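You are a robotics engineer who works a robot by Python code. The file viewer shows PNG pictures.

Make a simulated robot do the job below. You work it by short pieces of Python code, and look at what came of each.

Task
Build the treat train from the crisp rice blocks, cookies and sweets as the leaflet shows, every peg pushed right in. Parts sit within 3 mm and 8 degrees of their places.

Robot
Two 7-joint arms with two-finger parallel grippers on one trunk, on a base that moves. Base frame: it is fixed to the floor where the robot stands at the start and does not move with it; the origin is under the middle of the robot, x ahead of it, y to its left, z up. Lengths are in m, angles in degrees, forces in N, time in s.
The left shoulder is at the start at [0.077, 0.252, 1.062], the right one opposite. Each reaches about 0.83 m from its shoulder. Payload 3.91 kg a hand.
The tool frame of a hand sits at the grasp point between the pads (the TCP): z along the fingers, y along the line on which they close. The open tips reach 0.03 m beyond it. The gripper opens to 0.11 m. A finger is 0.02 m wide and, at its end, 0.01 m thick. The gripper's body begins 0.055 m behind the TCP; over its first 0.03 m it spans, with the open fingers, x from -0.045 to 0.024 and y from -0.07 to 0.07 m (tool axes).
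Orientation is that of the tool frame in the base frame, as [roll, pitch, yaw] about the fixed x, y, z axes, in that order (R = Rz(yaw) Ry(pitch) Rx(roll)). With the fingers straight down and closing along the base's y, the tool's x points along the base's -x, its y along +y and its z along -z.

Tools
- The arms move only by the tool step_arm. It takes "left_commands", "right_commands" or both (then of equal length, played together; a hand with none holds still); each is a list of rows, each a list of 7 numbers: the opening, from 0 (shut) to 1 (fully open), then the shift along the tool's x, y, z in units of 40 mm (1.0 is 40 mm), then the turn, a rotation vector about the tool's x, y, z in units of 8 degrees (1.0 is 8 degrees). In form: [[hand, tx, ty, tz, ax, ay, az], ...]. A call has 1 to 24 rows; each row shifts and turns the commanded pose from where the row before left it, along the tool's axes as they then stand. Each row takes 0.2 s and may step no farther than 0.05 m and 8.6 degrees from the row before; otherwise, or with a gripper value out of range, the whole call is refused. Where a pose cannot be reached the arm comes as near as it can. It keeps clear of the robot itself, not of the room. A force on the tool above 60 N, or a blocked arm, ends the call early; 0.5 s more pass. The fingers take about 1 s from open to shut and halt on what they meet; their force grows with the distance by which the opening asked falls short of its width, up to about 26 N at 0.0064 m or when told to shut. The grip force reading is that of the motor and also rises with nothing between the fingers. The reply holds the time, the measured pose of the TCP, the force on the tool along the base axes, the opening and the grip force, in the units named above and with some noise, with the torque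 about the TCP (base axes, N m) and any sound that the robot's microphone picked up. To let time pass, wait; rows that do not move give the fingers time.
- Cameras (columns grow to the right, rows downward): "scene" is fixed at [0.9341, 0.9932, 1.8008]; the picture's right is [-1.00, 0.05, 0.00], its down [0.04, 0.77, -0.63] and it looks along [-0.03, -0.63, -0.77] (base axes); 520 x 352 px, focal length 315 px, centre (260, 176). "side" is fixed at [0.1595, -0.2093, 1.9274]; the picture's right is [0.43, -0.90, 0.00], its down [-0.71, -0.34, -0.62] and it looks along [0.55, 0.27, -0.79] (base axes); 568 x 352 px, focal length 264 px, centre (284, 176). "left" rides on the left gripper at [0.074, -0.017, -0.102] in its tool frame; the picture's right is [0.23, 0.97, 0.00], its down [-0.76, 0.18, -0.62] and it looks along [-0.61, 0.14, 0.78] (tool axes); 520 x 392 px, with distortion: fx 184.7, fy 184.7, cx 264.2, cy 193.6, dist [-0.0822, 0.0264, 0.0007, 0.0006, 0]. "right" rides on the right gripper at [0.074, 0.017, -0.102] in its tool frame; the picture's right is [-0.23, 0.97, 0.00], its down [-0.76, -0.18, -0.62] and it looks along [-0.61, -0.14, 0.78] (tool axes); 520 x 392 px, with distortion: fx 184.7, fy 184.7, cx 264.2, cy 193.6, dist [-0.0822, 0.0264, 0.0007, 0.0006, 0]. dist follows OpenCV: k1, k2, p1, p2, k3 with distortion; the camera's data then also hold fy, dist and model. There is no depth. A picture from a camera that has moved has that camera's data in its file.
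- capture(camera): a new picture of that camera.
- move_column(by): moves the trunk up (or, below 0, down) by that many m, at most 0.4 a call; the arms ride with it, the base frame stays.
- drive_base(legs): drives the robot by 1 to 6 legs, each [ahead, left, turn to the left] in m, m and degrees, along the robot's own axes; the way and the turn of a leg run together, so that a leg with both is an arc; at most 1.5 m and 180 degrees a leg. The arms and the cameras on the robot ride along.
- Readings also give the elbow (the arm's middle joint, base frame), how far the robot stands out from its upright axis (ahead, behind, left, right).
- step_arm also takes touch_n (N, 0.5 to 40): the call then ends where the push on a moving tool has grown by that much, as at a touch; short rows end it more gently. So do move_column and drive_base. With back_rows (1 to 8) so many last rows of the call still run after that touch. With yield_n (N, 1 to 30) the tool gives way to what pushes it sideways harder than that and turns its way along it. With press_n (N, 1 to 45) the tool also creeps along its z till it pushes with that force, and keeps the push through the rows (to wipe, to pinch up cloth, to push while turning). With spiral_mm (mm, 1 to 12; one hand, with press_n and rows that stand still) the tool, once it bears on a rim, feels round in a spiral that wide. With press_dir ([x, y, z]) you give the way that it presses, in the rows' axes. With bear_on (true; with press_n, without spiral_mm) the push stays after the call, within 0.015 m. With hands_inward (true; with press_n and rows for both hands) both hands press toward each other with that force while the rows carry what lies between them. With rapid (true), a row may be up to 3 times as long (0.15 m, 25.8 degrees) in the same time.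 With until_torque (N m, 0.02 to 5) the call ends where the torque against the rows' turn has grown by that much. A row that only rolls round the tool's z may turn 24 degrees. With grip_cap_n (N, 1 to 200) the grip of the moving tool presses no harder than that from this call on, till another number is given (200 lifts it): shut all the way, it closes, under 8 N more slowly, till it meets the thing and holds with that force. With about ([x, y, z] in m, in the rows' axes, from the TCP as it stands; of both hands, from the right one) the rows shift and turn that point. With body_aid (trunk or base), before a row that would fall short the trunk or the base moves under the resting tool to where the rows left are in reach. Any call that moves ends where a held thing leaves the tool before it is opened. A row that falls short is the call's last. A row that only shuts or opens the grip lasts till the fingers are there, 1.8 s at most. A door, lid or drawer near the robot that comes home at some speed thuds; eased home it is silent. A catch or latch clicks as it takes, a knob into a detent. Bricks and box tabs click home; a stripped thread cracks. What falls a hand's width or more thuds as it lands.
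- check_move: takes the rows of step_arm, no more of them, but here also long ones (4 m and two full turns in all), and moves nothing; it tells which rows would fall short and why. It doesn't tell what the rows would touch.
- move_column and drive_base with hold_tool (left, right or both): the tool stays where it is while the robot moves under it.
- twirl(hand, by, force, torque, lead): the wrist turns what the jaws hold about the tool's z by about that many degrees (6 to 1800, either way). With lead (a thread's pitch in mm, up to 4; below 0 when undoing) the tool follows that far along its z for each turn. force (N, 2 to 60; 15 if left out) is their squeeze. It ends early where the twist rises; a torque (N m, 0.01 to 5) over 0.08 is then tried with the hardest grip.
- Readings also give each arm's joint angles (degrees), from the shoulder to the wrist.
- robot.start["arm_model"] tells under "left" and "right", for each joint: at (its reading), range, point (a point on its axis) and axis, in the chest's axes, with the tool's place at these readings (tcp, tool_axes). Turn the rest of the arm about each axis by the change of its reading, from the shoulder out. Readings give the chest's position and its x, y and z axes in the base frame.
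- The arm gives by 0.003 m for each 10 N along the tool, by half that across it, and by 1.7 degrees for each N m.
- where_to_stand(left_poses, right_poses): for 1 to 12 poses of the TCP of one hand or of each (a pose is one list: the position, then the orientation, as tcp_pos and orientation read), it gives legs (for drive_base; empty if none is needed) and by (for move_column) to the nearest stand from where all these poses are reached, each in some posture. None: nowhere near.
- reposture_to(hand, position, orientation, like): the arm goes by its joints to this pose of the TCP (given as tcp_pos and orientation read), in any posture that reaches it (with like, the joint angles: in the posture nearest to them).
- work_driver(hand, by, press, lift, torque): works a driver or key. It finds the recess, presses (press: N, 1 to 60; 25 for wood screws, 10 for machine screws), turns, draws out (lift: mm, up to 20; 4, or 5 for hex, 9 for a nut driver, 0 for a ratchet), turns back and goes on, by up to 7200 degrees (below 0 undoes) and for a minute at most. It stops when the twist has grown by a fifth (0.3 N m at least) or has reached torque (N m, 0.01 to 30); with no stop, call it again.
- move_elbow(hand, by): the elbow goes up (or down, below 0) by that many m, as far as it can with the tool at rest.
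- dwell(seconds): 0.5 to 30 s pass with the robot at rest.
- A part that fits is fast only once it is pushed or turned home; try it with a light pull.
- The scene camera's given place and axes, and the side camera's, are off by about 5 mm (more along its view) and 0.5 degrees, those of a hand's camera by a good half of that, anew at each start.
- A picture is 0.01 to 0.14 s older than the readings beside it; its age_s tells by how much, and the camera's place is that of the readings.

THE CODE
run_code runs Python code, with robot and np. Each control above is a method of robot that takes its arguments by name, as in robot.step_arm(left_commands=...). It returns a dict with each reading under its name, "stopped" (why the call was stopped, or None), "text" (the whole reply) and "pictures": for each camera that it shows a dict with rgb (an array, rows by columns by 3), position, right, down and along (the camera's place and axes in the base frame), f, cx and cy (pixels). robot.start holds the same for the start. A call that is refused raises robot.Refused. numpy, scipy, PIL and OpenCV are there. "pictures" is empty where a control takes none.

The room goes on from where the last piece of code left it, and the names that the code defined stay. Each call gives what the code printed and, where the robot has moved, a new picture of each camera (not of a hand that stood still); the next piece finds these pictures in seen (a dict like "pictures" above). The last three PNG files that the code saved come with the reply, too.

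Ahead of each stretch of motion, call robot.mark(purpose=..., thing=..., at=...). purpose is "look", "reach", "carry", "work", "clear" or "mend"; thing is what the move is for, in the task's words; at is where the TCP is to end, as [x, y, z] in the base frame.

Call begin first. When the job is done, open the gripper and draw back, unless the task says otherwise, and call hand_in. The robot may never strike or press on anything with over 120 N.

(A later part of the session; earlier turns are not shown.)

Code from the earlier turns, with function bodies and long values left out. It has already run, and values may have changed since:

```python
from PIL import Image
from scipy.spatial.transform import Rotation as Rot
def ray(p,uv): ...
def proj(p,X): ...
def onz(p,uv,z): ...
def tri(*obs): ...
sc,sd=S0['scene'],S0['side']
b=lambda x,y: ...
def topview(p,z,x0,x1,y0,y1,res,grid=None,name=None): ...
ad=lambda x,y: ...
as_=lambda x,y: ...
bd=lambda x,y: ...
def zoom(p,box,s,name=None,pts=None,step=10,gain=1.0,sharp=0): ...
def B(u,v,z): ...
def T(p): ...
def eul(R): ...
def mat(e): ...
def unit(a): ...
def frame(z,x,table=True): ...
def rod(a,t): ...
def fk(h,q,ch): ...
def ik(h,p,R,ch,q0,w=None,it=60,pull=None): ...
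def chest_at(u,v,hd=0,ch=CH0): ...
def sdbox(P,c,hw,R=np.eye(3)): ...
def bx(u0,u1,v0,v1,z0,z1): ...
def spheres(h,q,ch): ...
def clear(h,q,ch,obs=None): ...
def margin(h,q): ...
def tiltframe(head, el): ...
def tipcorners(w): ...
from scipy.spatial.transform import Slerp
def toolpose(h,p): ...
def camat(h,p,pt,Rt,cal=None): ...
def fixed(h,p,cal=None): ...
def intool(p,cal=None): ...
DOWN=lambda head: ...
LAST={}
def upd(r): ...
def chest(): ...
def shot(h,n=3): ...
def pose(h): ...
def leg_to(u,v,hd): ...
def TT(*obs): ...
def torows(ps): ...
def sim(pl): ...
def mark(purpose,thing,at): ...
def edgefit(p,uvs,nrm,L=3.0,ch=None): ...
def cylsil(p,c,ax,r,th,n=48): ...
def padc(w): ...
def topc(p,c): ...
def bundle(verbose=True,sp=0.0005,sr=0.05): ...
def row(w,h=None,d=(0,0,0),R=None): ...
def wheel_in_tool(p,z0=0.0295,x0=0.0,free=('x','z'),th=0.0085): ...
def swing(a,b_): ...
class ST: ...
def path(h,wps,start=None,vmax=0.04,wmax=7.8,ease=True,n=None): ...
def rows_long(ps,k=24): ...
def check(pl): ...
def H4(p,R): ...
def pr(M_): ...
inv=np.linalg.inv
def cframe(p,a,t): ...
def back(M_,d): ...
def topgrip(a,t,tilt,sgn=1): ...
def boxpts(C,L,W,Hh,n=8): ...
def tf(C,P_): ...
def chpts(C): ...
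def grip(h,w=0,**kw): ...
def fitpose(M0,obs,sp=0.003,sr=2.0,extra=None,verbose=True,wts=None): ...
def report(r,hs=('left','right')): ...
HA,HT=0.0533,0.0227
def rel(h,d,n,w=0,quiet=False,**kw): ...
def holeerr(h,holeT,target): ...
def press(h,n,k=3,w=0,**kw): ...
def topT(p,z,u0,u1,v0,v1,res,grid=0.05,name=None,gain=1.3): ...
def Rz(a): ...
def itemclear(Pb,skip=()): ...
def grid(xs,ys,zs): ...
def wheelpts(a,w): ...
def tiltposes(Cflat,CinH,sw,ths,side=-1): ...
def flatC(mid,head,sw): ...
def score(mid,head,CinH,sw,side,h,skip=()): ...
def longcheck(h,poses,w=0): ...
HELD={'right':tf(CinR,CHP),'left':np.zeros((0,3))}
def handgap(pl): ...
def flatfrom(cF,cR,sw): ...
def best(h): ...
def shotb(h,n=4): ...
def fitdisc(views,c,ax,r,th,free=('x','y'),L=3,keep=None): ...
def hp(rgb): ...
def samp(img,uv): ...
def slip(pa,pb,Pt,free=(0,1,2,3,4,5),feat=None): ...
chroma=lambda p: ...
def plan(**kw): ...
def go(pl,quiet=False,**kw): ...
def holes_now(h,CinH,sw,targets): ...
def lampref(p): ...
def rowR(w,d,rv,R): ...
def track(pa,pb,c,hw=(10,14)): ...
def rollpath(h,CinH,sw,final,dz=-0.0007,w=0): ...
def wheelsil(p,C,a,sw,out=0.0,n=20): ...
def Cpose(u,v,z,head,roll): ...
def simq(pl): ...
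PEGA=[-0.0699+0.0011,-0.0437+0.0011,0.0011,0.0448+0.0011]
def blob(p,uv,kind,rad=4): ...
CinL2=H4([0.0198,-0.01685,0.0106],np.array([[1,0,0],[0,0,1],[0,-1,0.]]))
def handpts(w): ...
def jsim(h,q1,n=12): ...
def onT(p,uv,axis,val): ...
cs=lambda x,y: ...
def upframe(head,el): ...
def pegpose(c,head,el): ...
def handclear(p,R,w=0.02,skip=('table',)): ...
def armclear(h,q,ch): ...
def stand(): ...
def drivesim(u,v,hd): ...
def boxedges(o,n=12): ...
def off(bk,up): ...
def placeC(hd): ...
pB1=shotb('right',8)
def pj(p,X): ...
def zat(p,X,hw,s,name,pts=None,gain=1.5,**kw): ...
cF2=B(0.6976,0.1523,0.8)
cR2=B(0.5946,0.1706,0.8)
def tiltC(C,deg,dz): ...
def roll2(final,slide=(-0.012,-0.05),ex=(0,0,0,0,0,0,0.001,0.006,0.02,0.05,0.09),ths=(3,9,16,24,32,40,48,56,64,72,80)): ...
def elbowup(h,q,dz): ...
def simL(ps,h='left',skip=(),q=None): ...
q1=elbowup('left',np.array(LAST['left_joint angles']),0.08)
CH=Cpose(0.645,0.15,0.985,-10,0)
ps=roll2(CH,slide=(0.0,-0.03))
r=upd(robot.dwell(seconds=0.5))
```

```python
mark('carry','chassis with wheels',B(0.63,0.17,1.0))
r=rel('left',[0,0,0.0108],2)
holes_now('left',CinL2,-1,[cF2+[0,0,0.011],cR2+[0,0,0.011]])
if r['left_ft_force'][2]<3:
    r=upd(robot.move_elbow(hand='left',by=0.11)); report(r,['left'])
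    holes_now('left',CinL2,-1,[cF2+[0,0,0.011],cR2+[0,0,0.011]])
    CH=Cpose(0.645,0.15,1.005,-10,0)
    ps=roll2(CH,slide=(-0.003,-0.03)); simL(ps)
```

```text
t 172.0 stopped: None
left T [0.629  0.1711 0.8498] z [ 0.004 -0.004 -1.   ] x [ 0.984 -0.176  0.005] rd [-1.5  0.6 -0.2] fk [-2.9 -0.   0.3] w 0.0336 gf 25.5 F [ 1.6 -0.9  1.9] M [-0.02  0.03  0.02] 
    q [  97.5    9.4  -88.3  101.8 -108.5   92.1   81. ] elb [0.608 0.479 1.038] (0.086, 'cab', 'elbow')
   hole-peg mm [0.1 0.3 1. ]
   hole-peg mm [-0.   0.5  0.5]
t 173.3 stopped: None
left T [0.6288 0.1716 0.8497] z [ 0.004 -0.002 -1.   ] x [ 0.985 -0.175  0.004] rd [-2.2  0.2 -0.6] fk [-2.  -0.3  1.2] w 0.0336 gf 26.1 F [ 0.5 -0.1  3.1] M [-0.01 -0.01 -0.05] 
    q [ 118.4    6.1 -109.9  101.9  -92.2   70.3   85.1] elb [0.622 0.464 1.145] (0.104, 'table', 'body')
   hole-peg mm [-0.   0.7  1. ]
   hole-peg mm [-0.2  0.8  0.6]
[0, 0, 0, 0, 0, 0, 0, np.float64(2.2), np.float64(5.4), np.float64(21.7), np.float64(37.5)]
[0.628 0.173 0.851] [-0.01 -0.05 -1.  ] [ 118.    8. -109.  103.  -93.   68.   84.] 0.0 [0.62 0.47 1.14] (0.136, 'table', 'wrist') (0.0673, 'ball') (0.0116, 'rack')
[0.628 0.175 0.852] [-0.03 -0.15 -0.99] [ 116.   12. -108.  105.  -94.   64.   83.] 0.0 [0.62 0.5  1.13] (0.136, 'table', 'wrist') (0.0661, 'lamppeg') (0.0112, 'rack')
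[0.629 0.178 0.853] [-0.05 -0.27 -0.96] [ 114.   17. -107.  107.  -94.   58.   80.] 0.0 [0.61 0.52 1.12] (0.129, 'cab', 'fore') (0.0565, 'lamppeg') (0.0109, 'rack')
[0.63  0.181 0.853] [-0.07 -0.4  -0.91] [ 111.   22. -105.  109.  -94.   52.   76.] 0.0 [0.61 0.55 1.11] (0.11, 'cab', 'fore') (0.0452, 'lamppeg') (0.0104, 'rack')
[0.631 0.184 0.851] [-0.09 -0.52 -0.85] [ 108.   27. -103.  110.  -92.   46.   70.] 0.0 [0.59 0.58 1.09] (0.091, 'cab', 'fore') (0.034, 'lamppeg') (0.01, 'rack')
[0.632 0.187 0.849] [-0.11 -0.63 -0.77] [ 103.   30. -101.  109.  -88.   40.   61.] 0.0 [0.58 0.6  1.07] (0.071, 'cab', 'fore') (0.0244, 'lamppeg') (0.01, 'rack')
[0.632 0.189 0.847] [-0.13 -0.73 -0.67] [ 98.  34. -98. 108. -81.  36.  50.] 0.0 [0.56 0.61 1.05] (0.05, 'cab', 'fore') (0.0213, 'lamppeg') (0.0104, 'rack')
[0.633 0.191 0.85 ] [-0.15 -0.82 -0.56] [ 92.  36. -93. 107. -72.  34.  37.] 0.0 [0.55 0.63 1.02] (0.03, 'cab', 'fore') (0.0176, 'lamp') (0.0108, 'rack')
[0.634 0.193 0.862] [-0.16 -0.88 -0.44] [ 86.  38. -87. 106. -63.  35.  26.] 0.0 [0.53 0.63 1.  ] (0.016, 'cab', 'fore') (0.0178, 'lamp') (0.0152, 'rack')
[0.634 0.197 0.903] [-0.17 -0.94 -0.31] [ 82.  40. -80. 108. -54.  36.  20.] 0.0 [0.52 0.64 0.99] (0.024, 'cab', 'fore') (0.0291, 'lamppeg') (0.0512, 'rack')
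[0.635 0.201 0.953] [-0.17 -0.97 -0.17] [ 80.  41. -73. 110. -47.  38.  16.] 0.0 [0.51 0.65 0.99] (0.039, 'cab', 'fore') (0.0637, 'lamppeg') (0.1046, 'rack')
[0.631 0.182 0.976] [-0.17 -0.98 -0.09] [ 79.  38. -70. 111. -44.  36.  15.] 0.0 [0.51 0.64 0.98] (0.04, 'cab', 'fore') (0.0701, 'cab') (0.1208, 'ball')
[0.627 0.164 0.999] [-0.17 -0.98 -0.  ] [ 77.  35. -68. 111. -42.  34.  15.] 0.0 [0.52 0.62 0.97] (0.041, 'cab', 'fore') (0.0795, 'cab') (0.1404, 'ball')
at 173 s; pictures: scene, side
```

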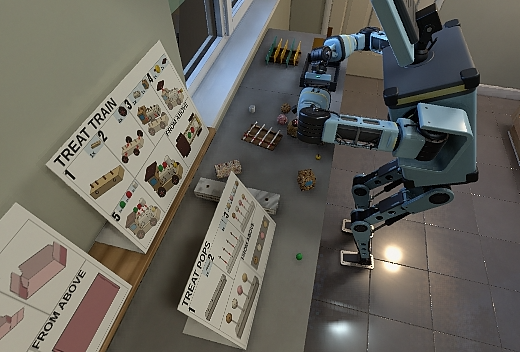

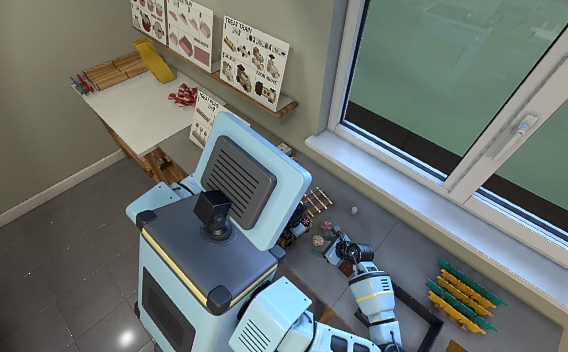

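```python
ps=roll2(CH,slide=(-0.004,-0.03),ex=(0,0,0,0,0,0,0.001,0.006,0.022,0.05,0.08))
handgap({'left':ps})
r=go({'left':ps[:8]})
pR4=shotb('right',6); zoom(pR4,(170,10,360,150),6,'a.png',gain=1.5)
simL(ps[7:])
```

```text
[0, 0, 0, 0, 0, 0, 0, np.float64(2.2), np.float64(5.4), np.float64(21.7), np.float64(37.5)]
hand gap 0.055 items (0.0105, 'rack')
t 175.2 stopped: None
left T [0.631  0.1893 0.8463] z [-0.125 -0.731 -0.671] x [ 0.985 -0.172  0.004] rd [-0.9  0.8 -0. ] fk [ 0.1 -0.4 -1. ] w 0.0336 gf 26.0 F [-0.  -0.6 -1.6] M [-0.03  0.    0.  ] 
    q [ 97.4  33.7 -97.4 108.7 -82.5  36.3  50.9] elb [0.565 0.614 1.044] (0.035, 'table', 'body')
    left err mm [-1.  -0.  -0.4] deg [ 0.07 -0.24  0.18]
[0.632 0.191 0.85 ] [-0.15 -0.82 -0.56] [ 92.  36. -93. 107. -73.  34.  38.] 0.0 [0.55 0.63 1.02] (0.03, 'cab', 'fore') (0.0169, 'lamp') (0.0116, 'rack')
[0.633 0.193 0.864] [-0.16 -0.88 -0.44] [ 86.  38. -86. 107. -63.  35.  27.] 0.0 [0.53 0.63 1.  ] (0.017, 'cab', 'fore') (0.0184, 'lamp') (0.0166, 'rack')
[0.633 0.197 0.903] [-0.17 -0.94 -0.31] [ 82.  40. -79. 108. -55.  36.  20.] 0.0 [0.52 0.64 0.99] (0.023, 'cab', 'fore') (0.0284, 'lamppeg') (0.0514, 'rack')
[0.634 0.201 0.943] [-0.17 -0.97 -0.17] [ 78.  41. -72. 110. -47.  38.  15.] 0.0 [0.51 0.65 0.98] (0.03, 'cab', 'fore') (0.0539, 'lamppeg') (0.0948, 'rack')
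[0.632 0.189 0.962] [-0.17 -0.98 -0.12] [ 78.  39. -71. 110. -46.  37.  15.] 0.0 [0.51 0.64 0.98] (0.033, 'cab', 'fore') (0.0612, 'cab') (0.1097, 'ball')
[0.63  0.176 0.98 ] [-0.17 -0.98 -0.06] [ 78.  37. -69. 111. -44.  35.  15.] 0.0 [0.51 0.63 0.97] (0.037, 'cab', 'fore') (0.0695, 'cab') (0.1236, 'ball')
[0.627 0.164 0.999] [-0.17 -0.98 -0.  ] [ 77.  35. -68. 111. -43.  34.  15.] 0.0 [0.52 0.62 0.97] (0.04, 'cab', 'fore') (0.0795, 'cab') (0.1404, 'ball')
at 175 s; pictures: scene, left, side, a.png
```

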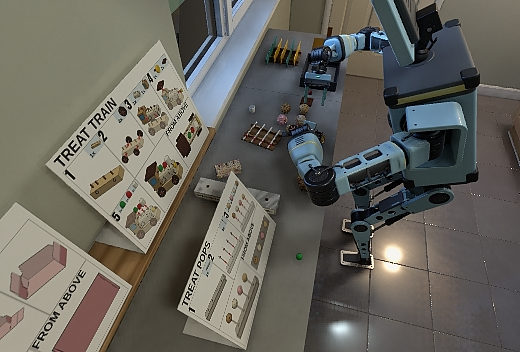

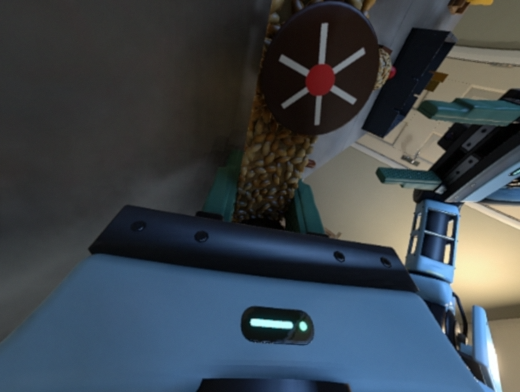

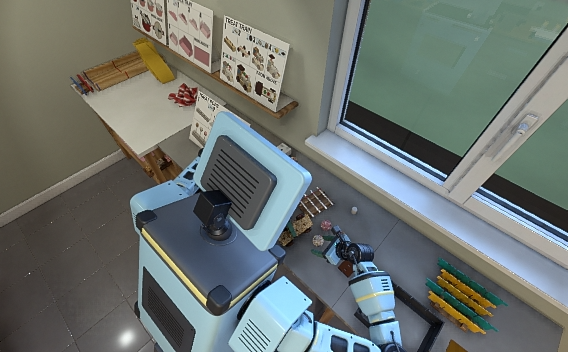

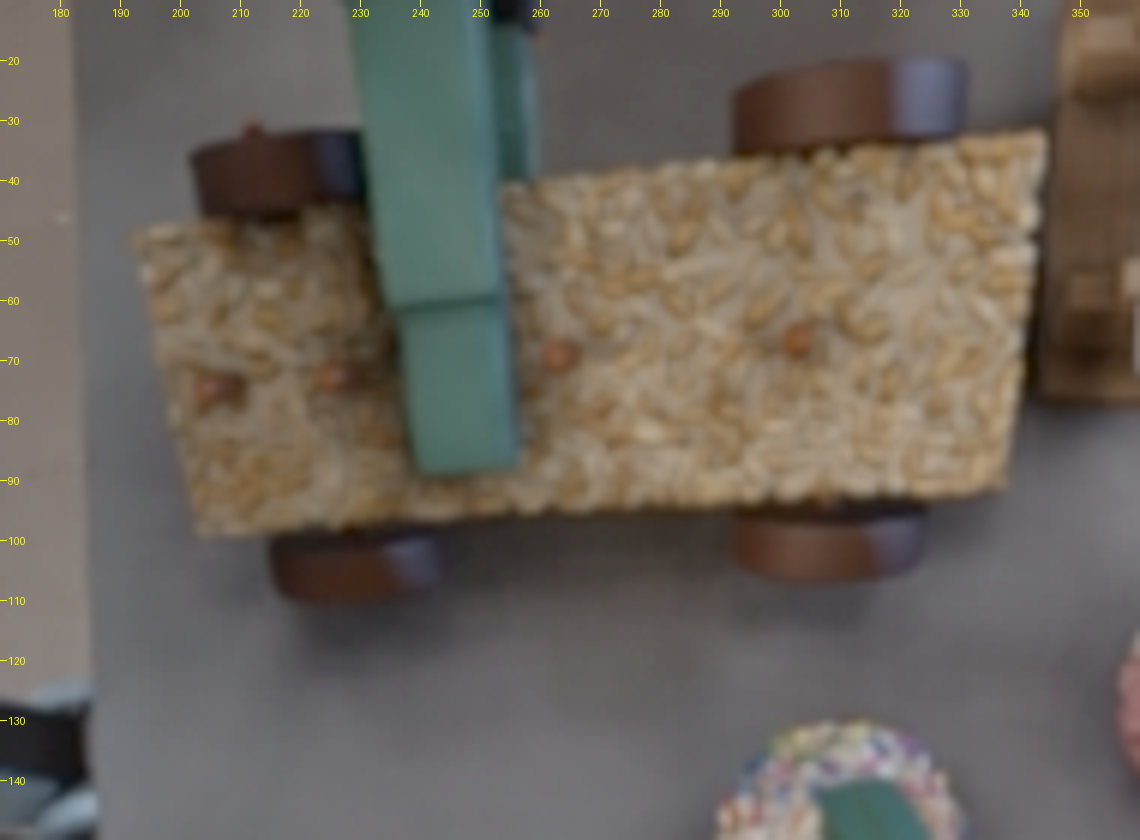

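```python
def midp(a,b): return ((a[0]+b[0])/2,Slerp([0,1],Rot.from_matrix([a[1],b[1]]))(0.5).as_matrix(),a[2])
tl=ps[7:]; tl=[tl[0],midp(tl[0],tl[1]),tl[1],midp(tl[1],tl[2]),tl[2],midp(tl[2],tl[3])]+tl[3:-1]+[midp(tl[-2],tl[-1]),tl[-1]]
r=go({'left':tl})
pR5=shotb('right',6); zoom(pR5,(100,0,420,150),4,'a.png',gain=1.5)
print(r['text'][-200:])
```

```text
t 177.9 stopped: None
left T [0.6265 0.1633 0.9972] z [-0.174 -0.985 -0.003] x [ 0.985 -0.174  0.   ] rd [ 0.2 -0.6 -0.1] fk [ 0.7 -0.7 -1.2] w 0.0336 gf 25.8 F [-0.5  0.1 -2. ] M [0.04 0.04 0.02] 
    q [ 77.   35.  -68.1 111.2 -43.1  33.8  15.1] elb [0.519 0.621 0.967] (0.038, 'cab', 'fore')
    left err mm [-0.6 -1.  -2. ] deg [ 0.15 -0.05 -0.04]
ing: [0.2756, 0.1258, -15.6]
stands out: [0.518, 0.289, 0.492, 0.615]
chest position: [0.3183, 0.115, 1.1504]
chest axes: [[0.8632, -0.2439, -0.4421], [0.2719, 0.9623, 0.0], [0.4255, -0.1202, 0.8969]]
at 178 s; pictures: scene, left, side, a.png
```

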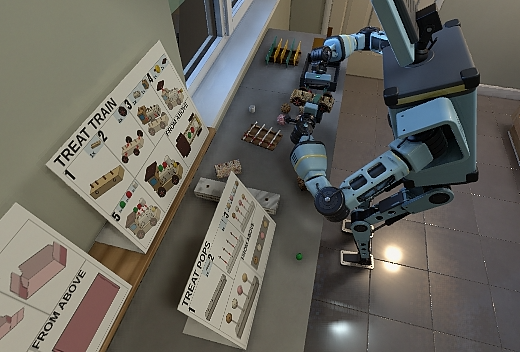

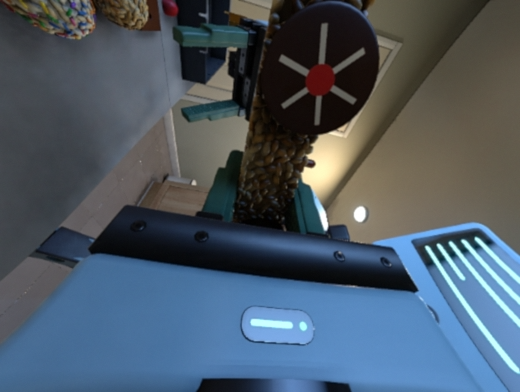

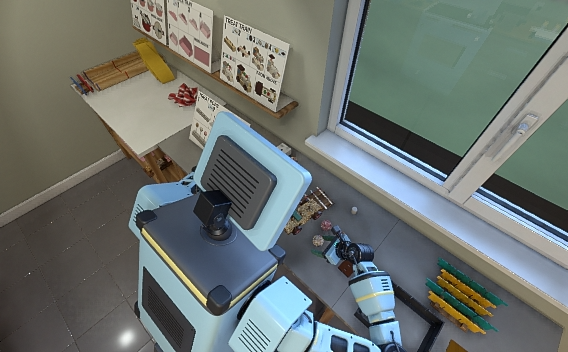

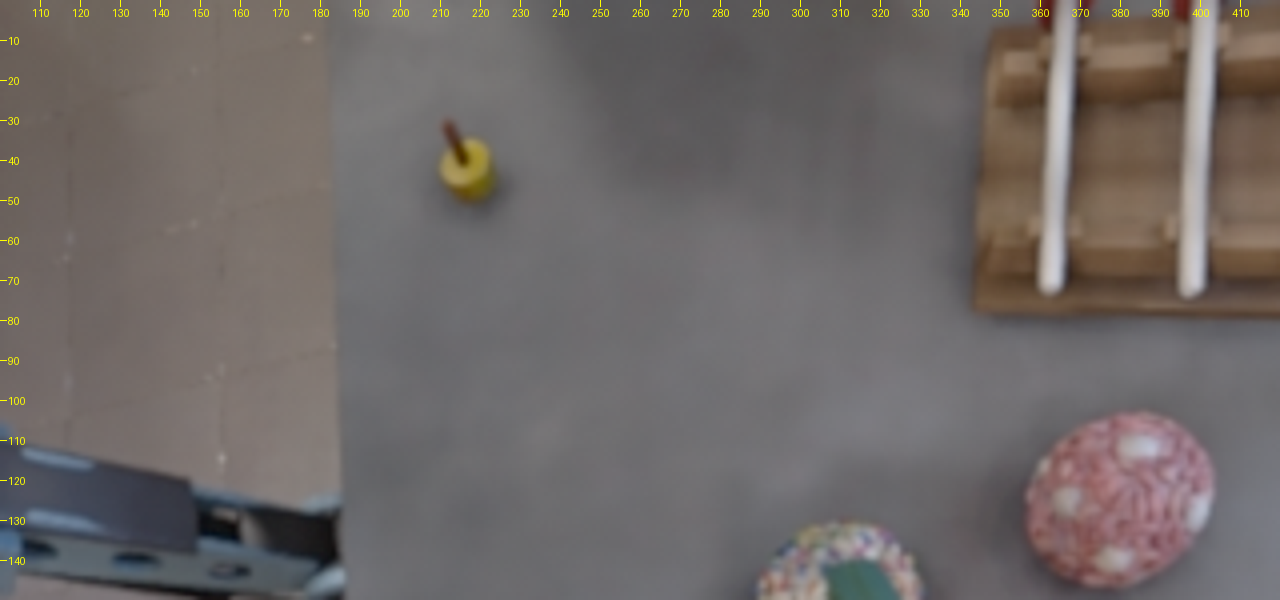

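```python
CH=H4(*best('left'))@CinL2
GR=topgrip(0.011,0.0145,0,-1); Rt=CH@GR; pt,Rr=pr(Rt)
pl=plan(right=[(B(0.65,0.0,1.0),tiltframe(-75,112),0.072),(B(0.655,0.06,1.075),DOWN(-35),0.072),(pt+[0,0,0.05],Rr,0.072)],vmax=0.035)
simq(pl); handgap(pl); rr=robot.check_move(right_commands=torows(pl['right'])); print(rr['text'],len(pl['right']))
for p,R,w in pl['right']: print(T(p).round(3),T(R[:,2]).round(2),T(R[:,0]).round(2))
```

```text
[ 75.  63. -55. 122. -77.  64. -46.] 0.0 [ 0.44 -0.34  1.04] (0.144, 'table', 'body')
   [ 87.  59. -56. 121. -78.  82. -42.] 0.0 [ 0.47 -0.32  1.06] (0.188, 'table', 'elbow')
   [ 97.  53. -57. 119. -79.  96. -44.] 0.0 [ 0.51 -0.3   1.09] (0.207, 'table', 'elbow')
   [104.  46. -58. 118. -80. 105. -51.] 0.0 [ 0.54 -0.27  1.11] (0.229, 'table', 'elbow')
   [110.  38. -61. 116. -81. 112. -59.] 0.0 [ 0.57 -0.23  1.13] (0.251, 'table', 'elbow')
   [113.  30. -63. 113. -83. 114. -69.] 0.0 [ 0.6  -0.19  1.14] (0.258, 'table', 'elbow')
   [113.  21. -65. 108. -85. 114. -80.] 0.0 [ 0.62 -0.14  1.14] (0.261, 'table', 'elbow')
   [114.  19. -65. 107. -85. 113. -82.] 0.0 [ 0.62 -0.13  1.14] (0.262, 'table', 'elbow')
hand gap 0.011 items (0.0501, 'ball')
every row is in reach 15
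[0.639 0.021 0.92 ] [-0.02  0.71 -0.71] [-0.02  0.71  0.71]
[0.64  0.018 0.929] [-0.03  0.68 -0.73] [-0.04  0.73  0.68]
[0.643 0.01  0.95 ] [-0.05  0.61 -0.79] [-0.09  0.79  0.61]
[0.647 0.003 0.975] [-0.07  0.5  -0.86] [-0.16  0.85  0.51]
[0.65  0.    0.996] [-0.09  0.39 -0.92] [-0.22  0.89  0.4 ]
[0.651 0.001 1.013] [-0.08  0.32 -0.94] [-0.33  0.89  0.33]
[0.652 0.008 1.032] [-0.07  0.25 -0.96] [-0.45  0.86  0.26]
[0.653 0.017 1.048] [-0.05  0.19 -0.98] [-0.56  0.81  0.19]
[0.654 0.03  1.062] [-0.03  0.13 -0.99] [-0.66  0.74  0.12]
[0.655 0.045 1.072] [-0.02  0.06 -1.  ] [-0.75  0.66  0.05]
[0.655 0.061 1.075] [ 0.  0. -1.] [-0.82  0.57  0.  ]
[0.655 0.082 1.075] [ 0.  0. -1.] [-0.89  0.45  0.  ]
[0.655 0.111 1.075] [ 0.  0. -1.] [-0.95  0.32  0.  ]
[0.655 0.136 1.075] [ 0.  0. -1.] [-0.98  0.22 -0.  ]
[0.655 0.147 1.075] [ 0.  0. -1.] [-0.98  0.17 -0.  ]
at 178 s; pictures: scene, side
```

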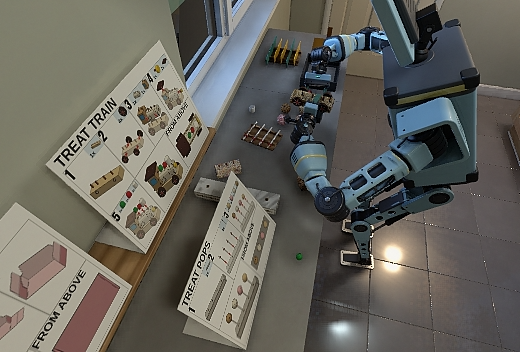

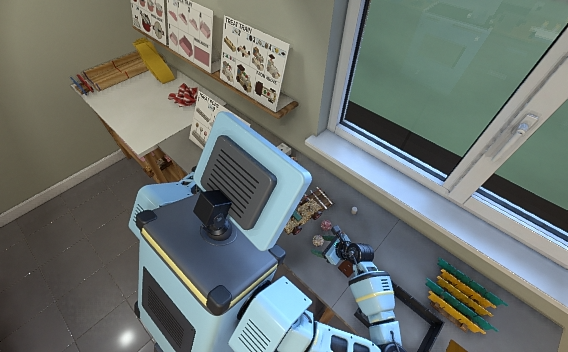

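```python
mark('reach','chassis',pt)
r=go(pl)
pR6=shotb('right',8); pL6=shotb('left',4); CH=H4(pL6['tp'],pL6['tR'])@CinL2
def chmodel(p,C): return np.vstack([pj(p,tf(C,[[a_,0,t_] for a_ in PEGA for t_ in(0.0337,0.0507)])),pj(p,tf(C,[[a_,w_,0.0337] for a_ in np.linspace(-0.085,0.085,18) for w_ in(-0.028,0.028)])),pj(p,tf(C,[[a_,w_,0.0337] for a_ in(-0.085,0.085) for w_ in np.linspace(-0.028,0.028,7)]))])
zoom(pR6,(130,0,400,230),4.5,'a.png',pts=chmodel(pR6,CH),gain=1.5)
print((inv(H4(pR6['tp'],pR6['tR']))@CH).round(4))
```

```text
t 181.2 stopped: None
right T [0.6546 0.148  1.0742] z [ 0.003 -0.005 -1.   ] x [-0.985  0.172 -0.004] rd [ 0.1 -0.5  0.5] fk [-0.4 -2.8 -0.2] w 0.0726 gf 0.0 F [-0.1 -0.3 -0.5] M [ 0.01 -0.01 -0.01] 
    q [125.8  22.7 -79.2 107.  -77.6 101.3 -83.2] elb [ 0.609 -0.149  1.197] (0.307, 'sill', 'body')
    right err mm [-0.7 -0.1 -0.1] deg [-0.42 -0.13  0.12]
[[-1.     -0.0023 -0.0034  0.0104]
 [-0.0022  1.     -0.0076  0.0002]
 [ 0.0034 -0.0076 -1.      0.0934]
 [ 0.      0.      0.      1.    ]]
at 181 s; pictures: scene, right, side, a.png
```

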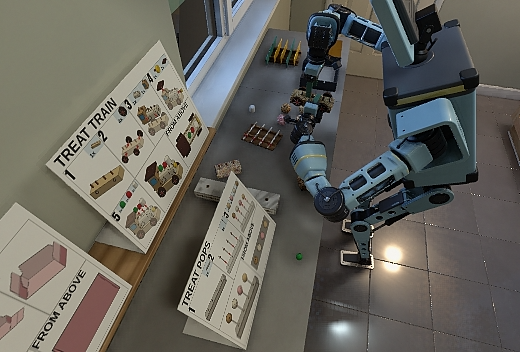

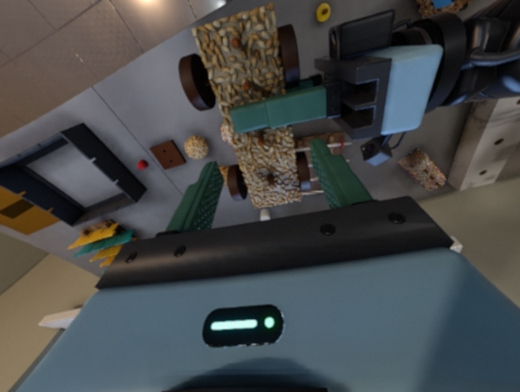

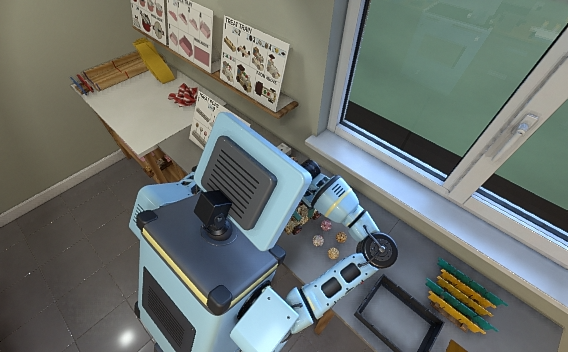

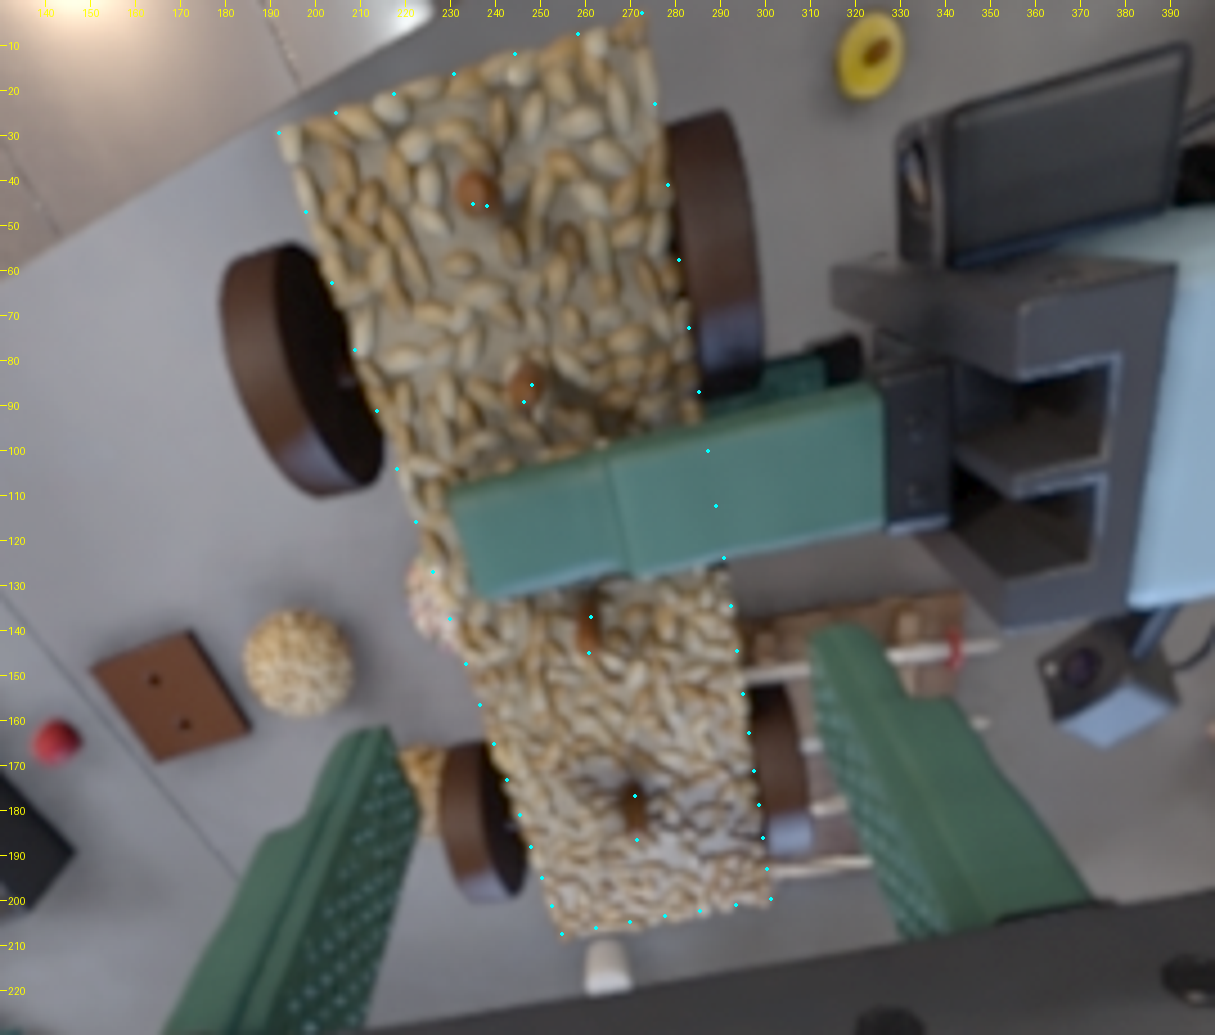

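```python
Rt=CH@GR; pt,Rr=pr(Rt)
pl=plan(right=[(pt,Rr,0.072)],vmax=0.02)
r=go(pl,touch_n=8)
pR7=shotb('right',8); pL7=shotb('left',4); CH=H4(pL7['tp'],pL7['tR'])@CinL2
zoom(pR7,(130,0,400,230),4.5,'a.png',pts=chmodel(pR7,CH),gain=1.5)
print((inv(H4(pR7['tp'],pR7['tR']))@CH).round(4))
```

```text
t 183.6 stopped: None
right T [0.6566 0.1467 1.0255] z [ 0.004  0.006 -1.   ] x [-0.985  0.174 -0.003] rd [-1.3 -0.2 -1.1] fk [-0.5 -1.2  0.6] w 0.0726 gf 0.0 F [ 1.3 -0.   0.2] M [0.04 0.   0.01] 
    q [121.1  23.9 -82.9 109.6 -82.9  96.6 -83. ] elb [ 0.608 -0.156  1.175] (0.279, 'table', 'body')
    right err mm [ 0.6 -0.1 -0.1] deg [ 0.17 -0.16  0.04]
[[-1.     -0.0006 -0.0022  0.0115]
 [-0.0006  1.      0.0032  0.0002]
 [ 0.0022  0.0032 -1.      0.0444]
 [ 0.      0.      0.      1.    ]]
at 184 s; pictures: scene, right, side, a.png
```

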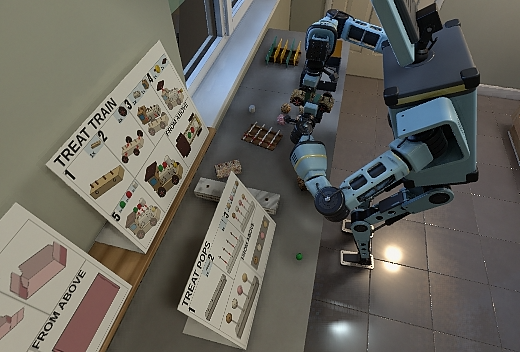

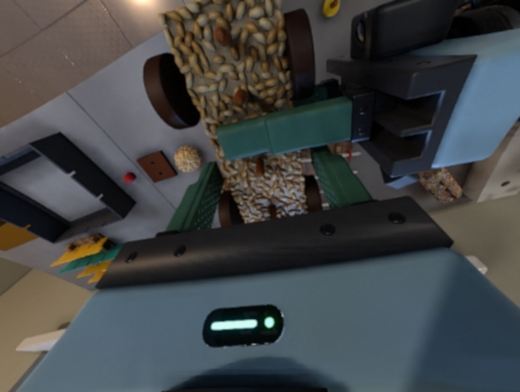

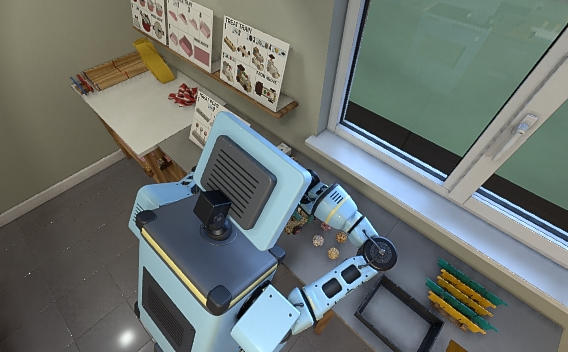

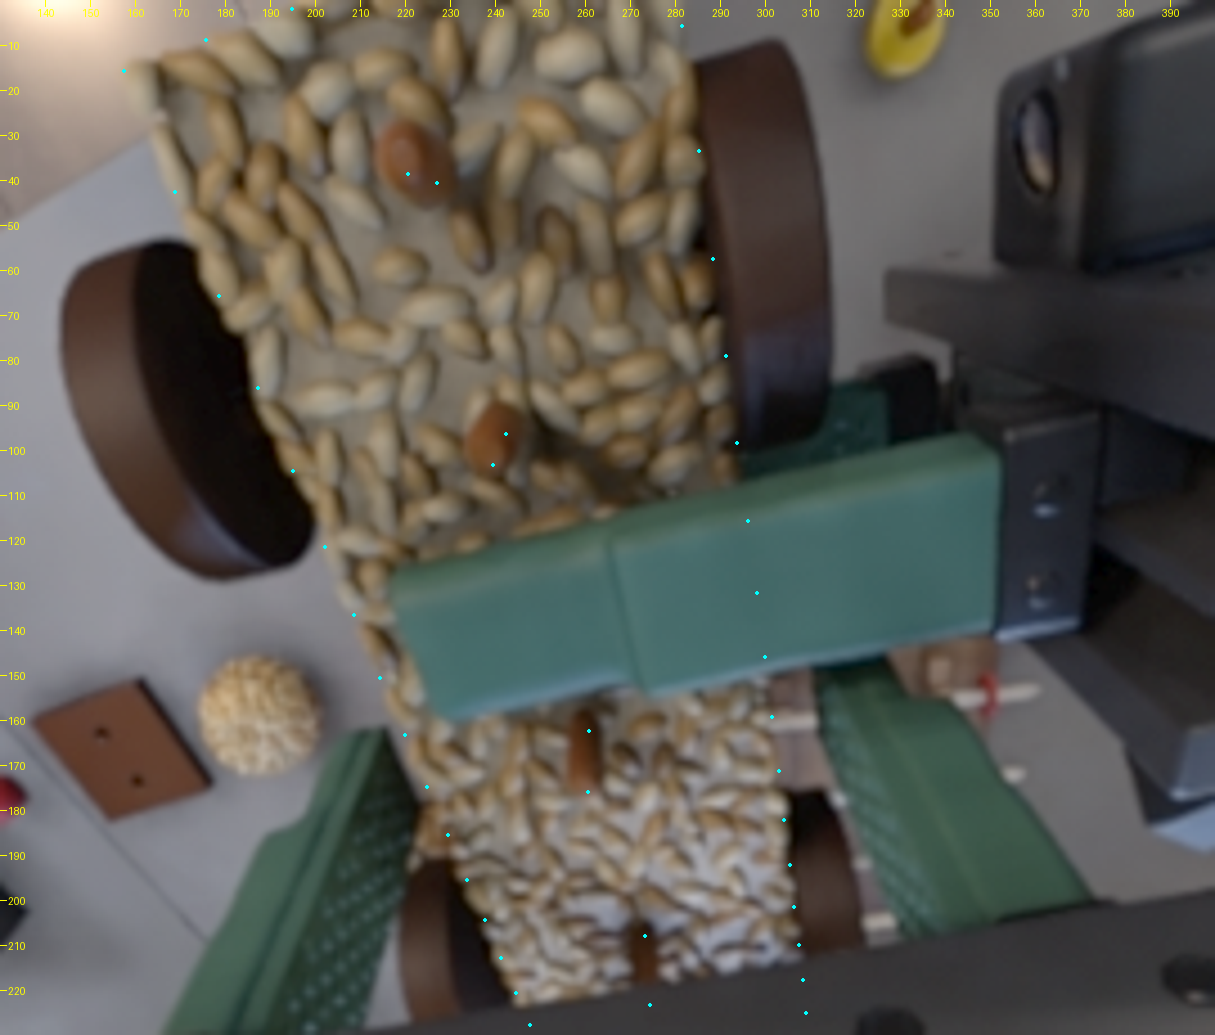

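```python
r=grip('right',0); report(r,['left'])
if 0.05<r['right_gripper_width']<0.06 and r['right_finger_force']>20:
    mark('clear','chassis',B(0.65,0.27,1.0))
    r=grip('left',0.056); report(r,['right'])
pR8=shotb('right',8)
zoom(pR8,(130,0,400,230),4.5,'a.png',pts=chmodel(pR8,CH),gain=1.5)
```

```text
t 184.7 stopped: None
right T [0.6562 0.1472 1.0246] z [-0.002  0.002 -1.   ] x [-0.985  0.173  0.002] rd [-0.7 -0.8 -0.4] fk [ 0.1 -1.9  1. ] w 0.0552 gf 25.8 F [-0.3 -1.5  0.5] M [-0.02  0.13 -0.03] 
    q [121.   23.8 -82.9 109.3 -82.7  96.8 -83.1] elb [ 0.609 -0.156  1.177] (0.278, 'table', 'body')
t 184.7 stopped: None
left T [0.6274 0.1631 0.9973] z [-0.173 -0.985 -0.004] x [ 0.985 -0.173  0.007] rd [-0.5  0.2  0. ] fk [-0.5 -1.8  1.4] w 0.0336 gf 25.8 F [-0.8  1.1 -2.4] M [ 0.06 -0.12  0.04] 
    q [ 77.   35.  -68.1 111.2 -43.1  33.9  14.9] elb [0.517 0.623 0.971] (0.04, 'cab', 'fore')
t 185.2 stopped: None
left T [0.6285 0.1637 0.9986] z [-0.172 -0.985  0.001] x [ 0.985 -0.172 -0.001] rd [-1.2 -0.2 -0.2] fk [-0.8 -2.1  0. ] w 0.0555 gf 0.1 F [-0.3  0.5 -0.4] M [ 0.03 -0.01  0.02] 
    q [ 76.9  35.  -68.  111.1 -42.9  33.9  15. ] elb [0.518 0.622 0.967] (0.04, 'cab', 'fore')
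t 185.2 stopped: None
right T [0.6563 0.147  1.025 ] z [ 0.003  0.004 -1.   ] x [-0.984  0.175 -0.002] rd [ 0.4  0.8 -2.2] fk [ 0.3 -1.2 -0.1] w 0.0552 gf 25.7 F [-0.8  0.2  0.9] M [-0.01 -0.05 -0.01] 
    q [121.   23.8 -83.  109.5 -83.1  96.6 -83. ] elb [ 0.609 -0.156  1.177] (0.278, 'table', 'body')
at 185 s; pictures: scene, right, left, side, a.png
```

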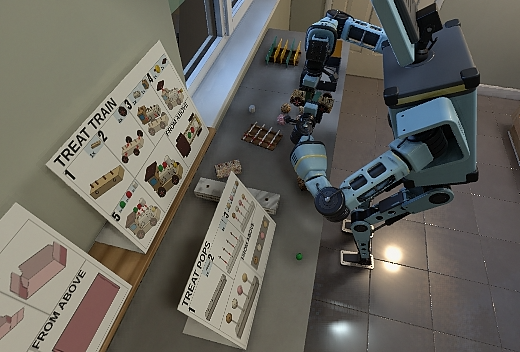

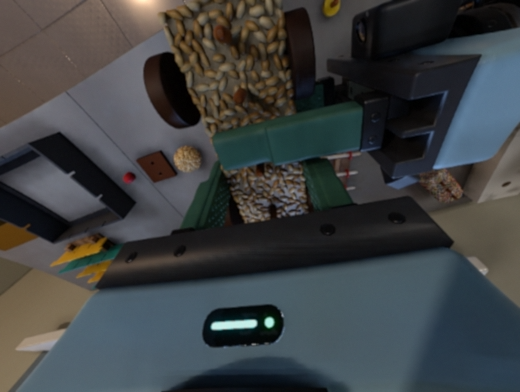

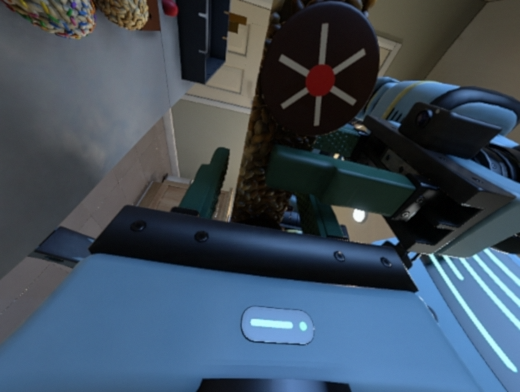

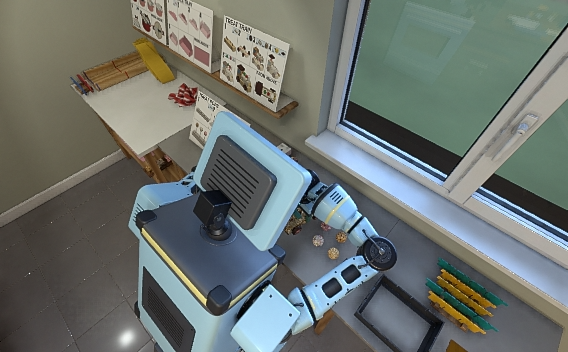

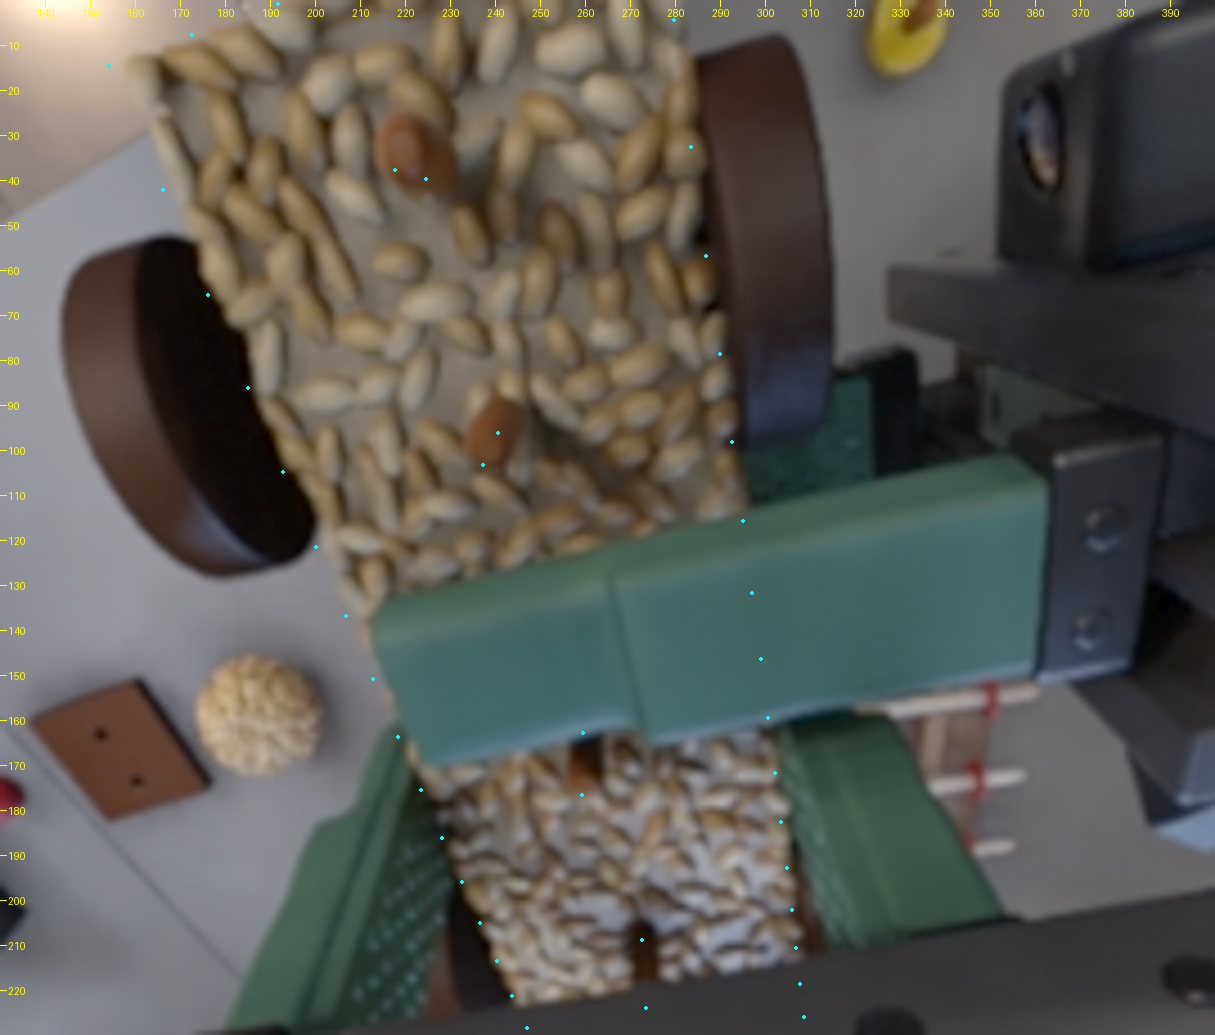

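```python
CinR=inv(H4(pR8['tp'],pR8['tR']))@CH; print(CinR.round(4))
CinR=np.array([[-1,0,0,0.0122],[0,1,0,0],[0,0,-1,0.0443],[0,0,0,1.]])
bo=B(0.933,0.432,0.82)
ims=[zat(pR6,bo,32,9,None,gain=1.5,sharp=0.7),zat(sc,bo,22,13,None,gain=1.3,sharp=0.7),zat(sd,bo,22,13,None,gain=1.3,sharp=0.7),zat(pB1,bo,22,13,None,gain=1.3,sharp=0.7)]
im=Image.new('RGB',(1160,1160))
for i,a_ in enumerate(ims): im.paste(a_,((i%2)*580,(i//2)*580))
im.save('a.png')
zoom(sc,(55,35,215,255),6,'b.png',step=20,gain=1.0,sharp=0.8)
```

```text
[[-1.      0.001  -0.0013  0.012 ]
 [ 0.001   1.      0.001  -0.0004]
 [ 0.0013  0.001  -1.      0.0433]
 [ 0.      0.      0.      1.    ]]
at 185 s; pictures: a.png, b.png
```

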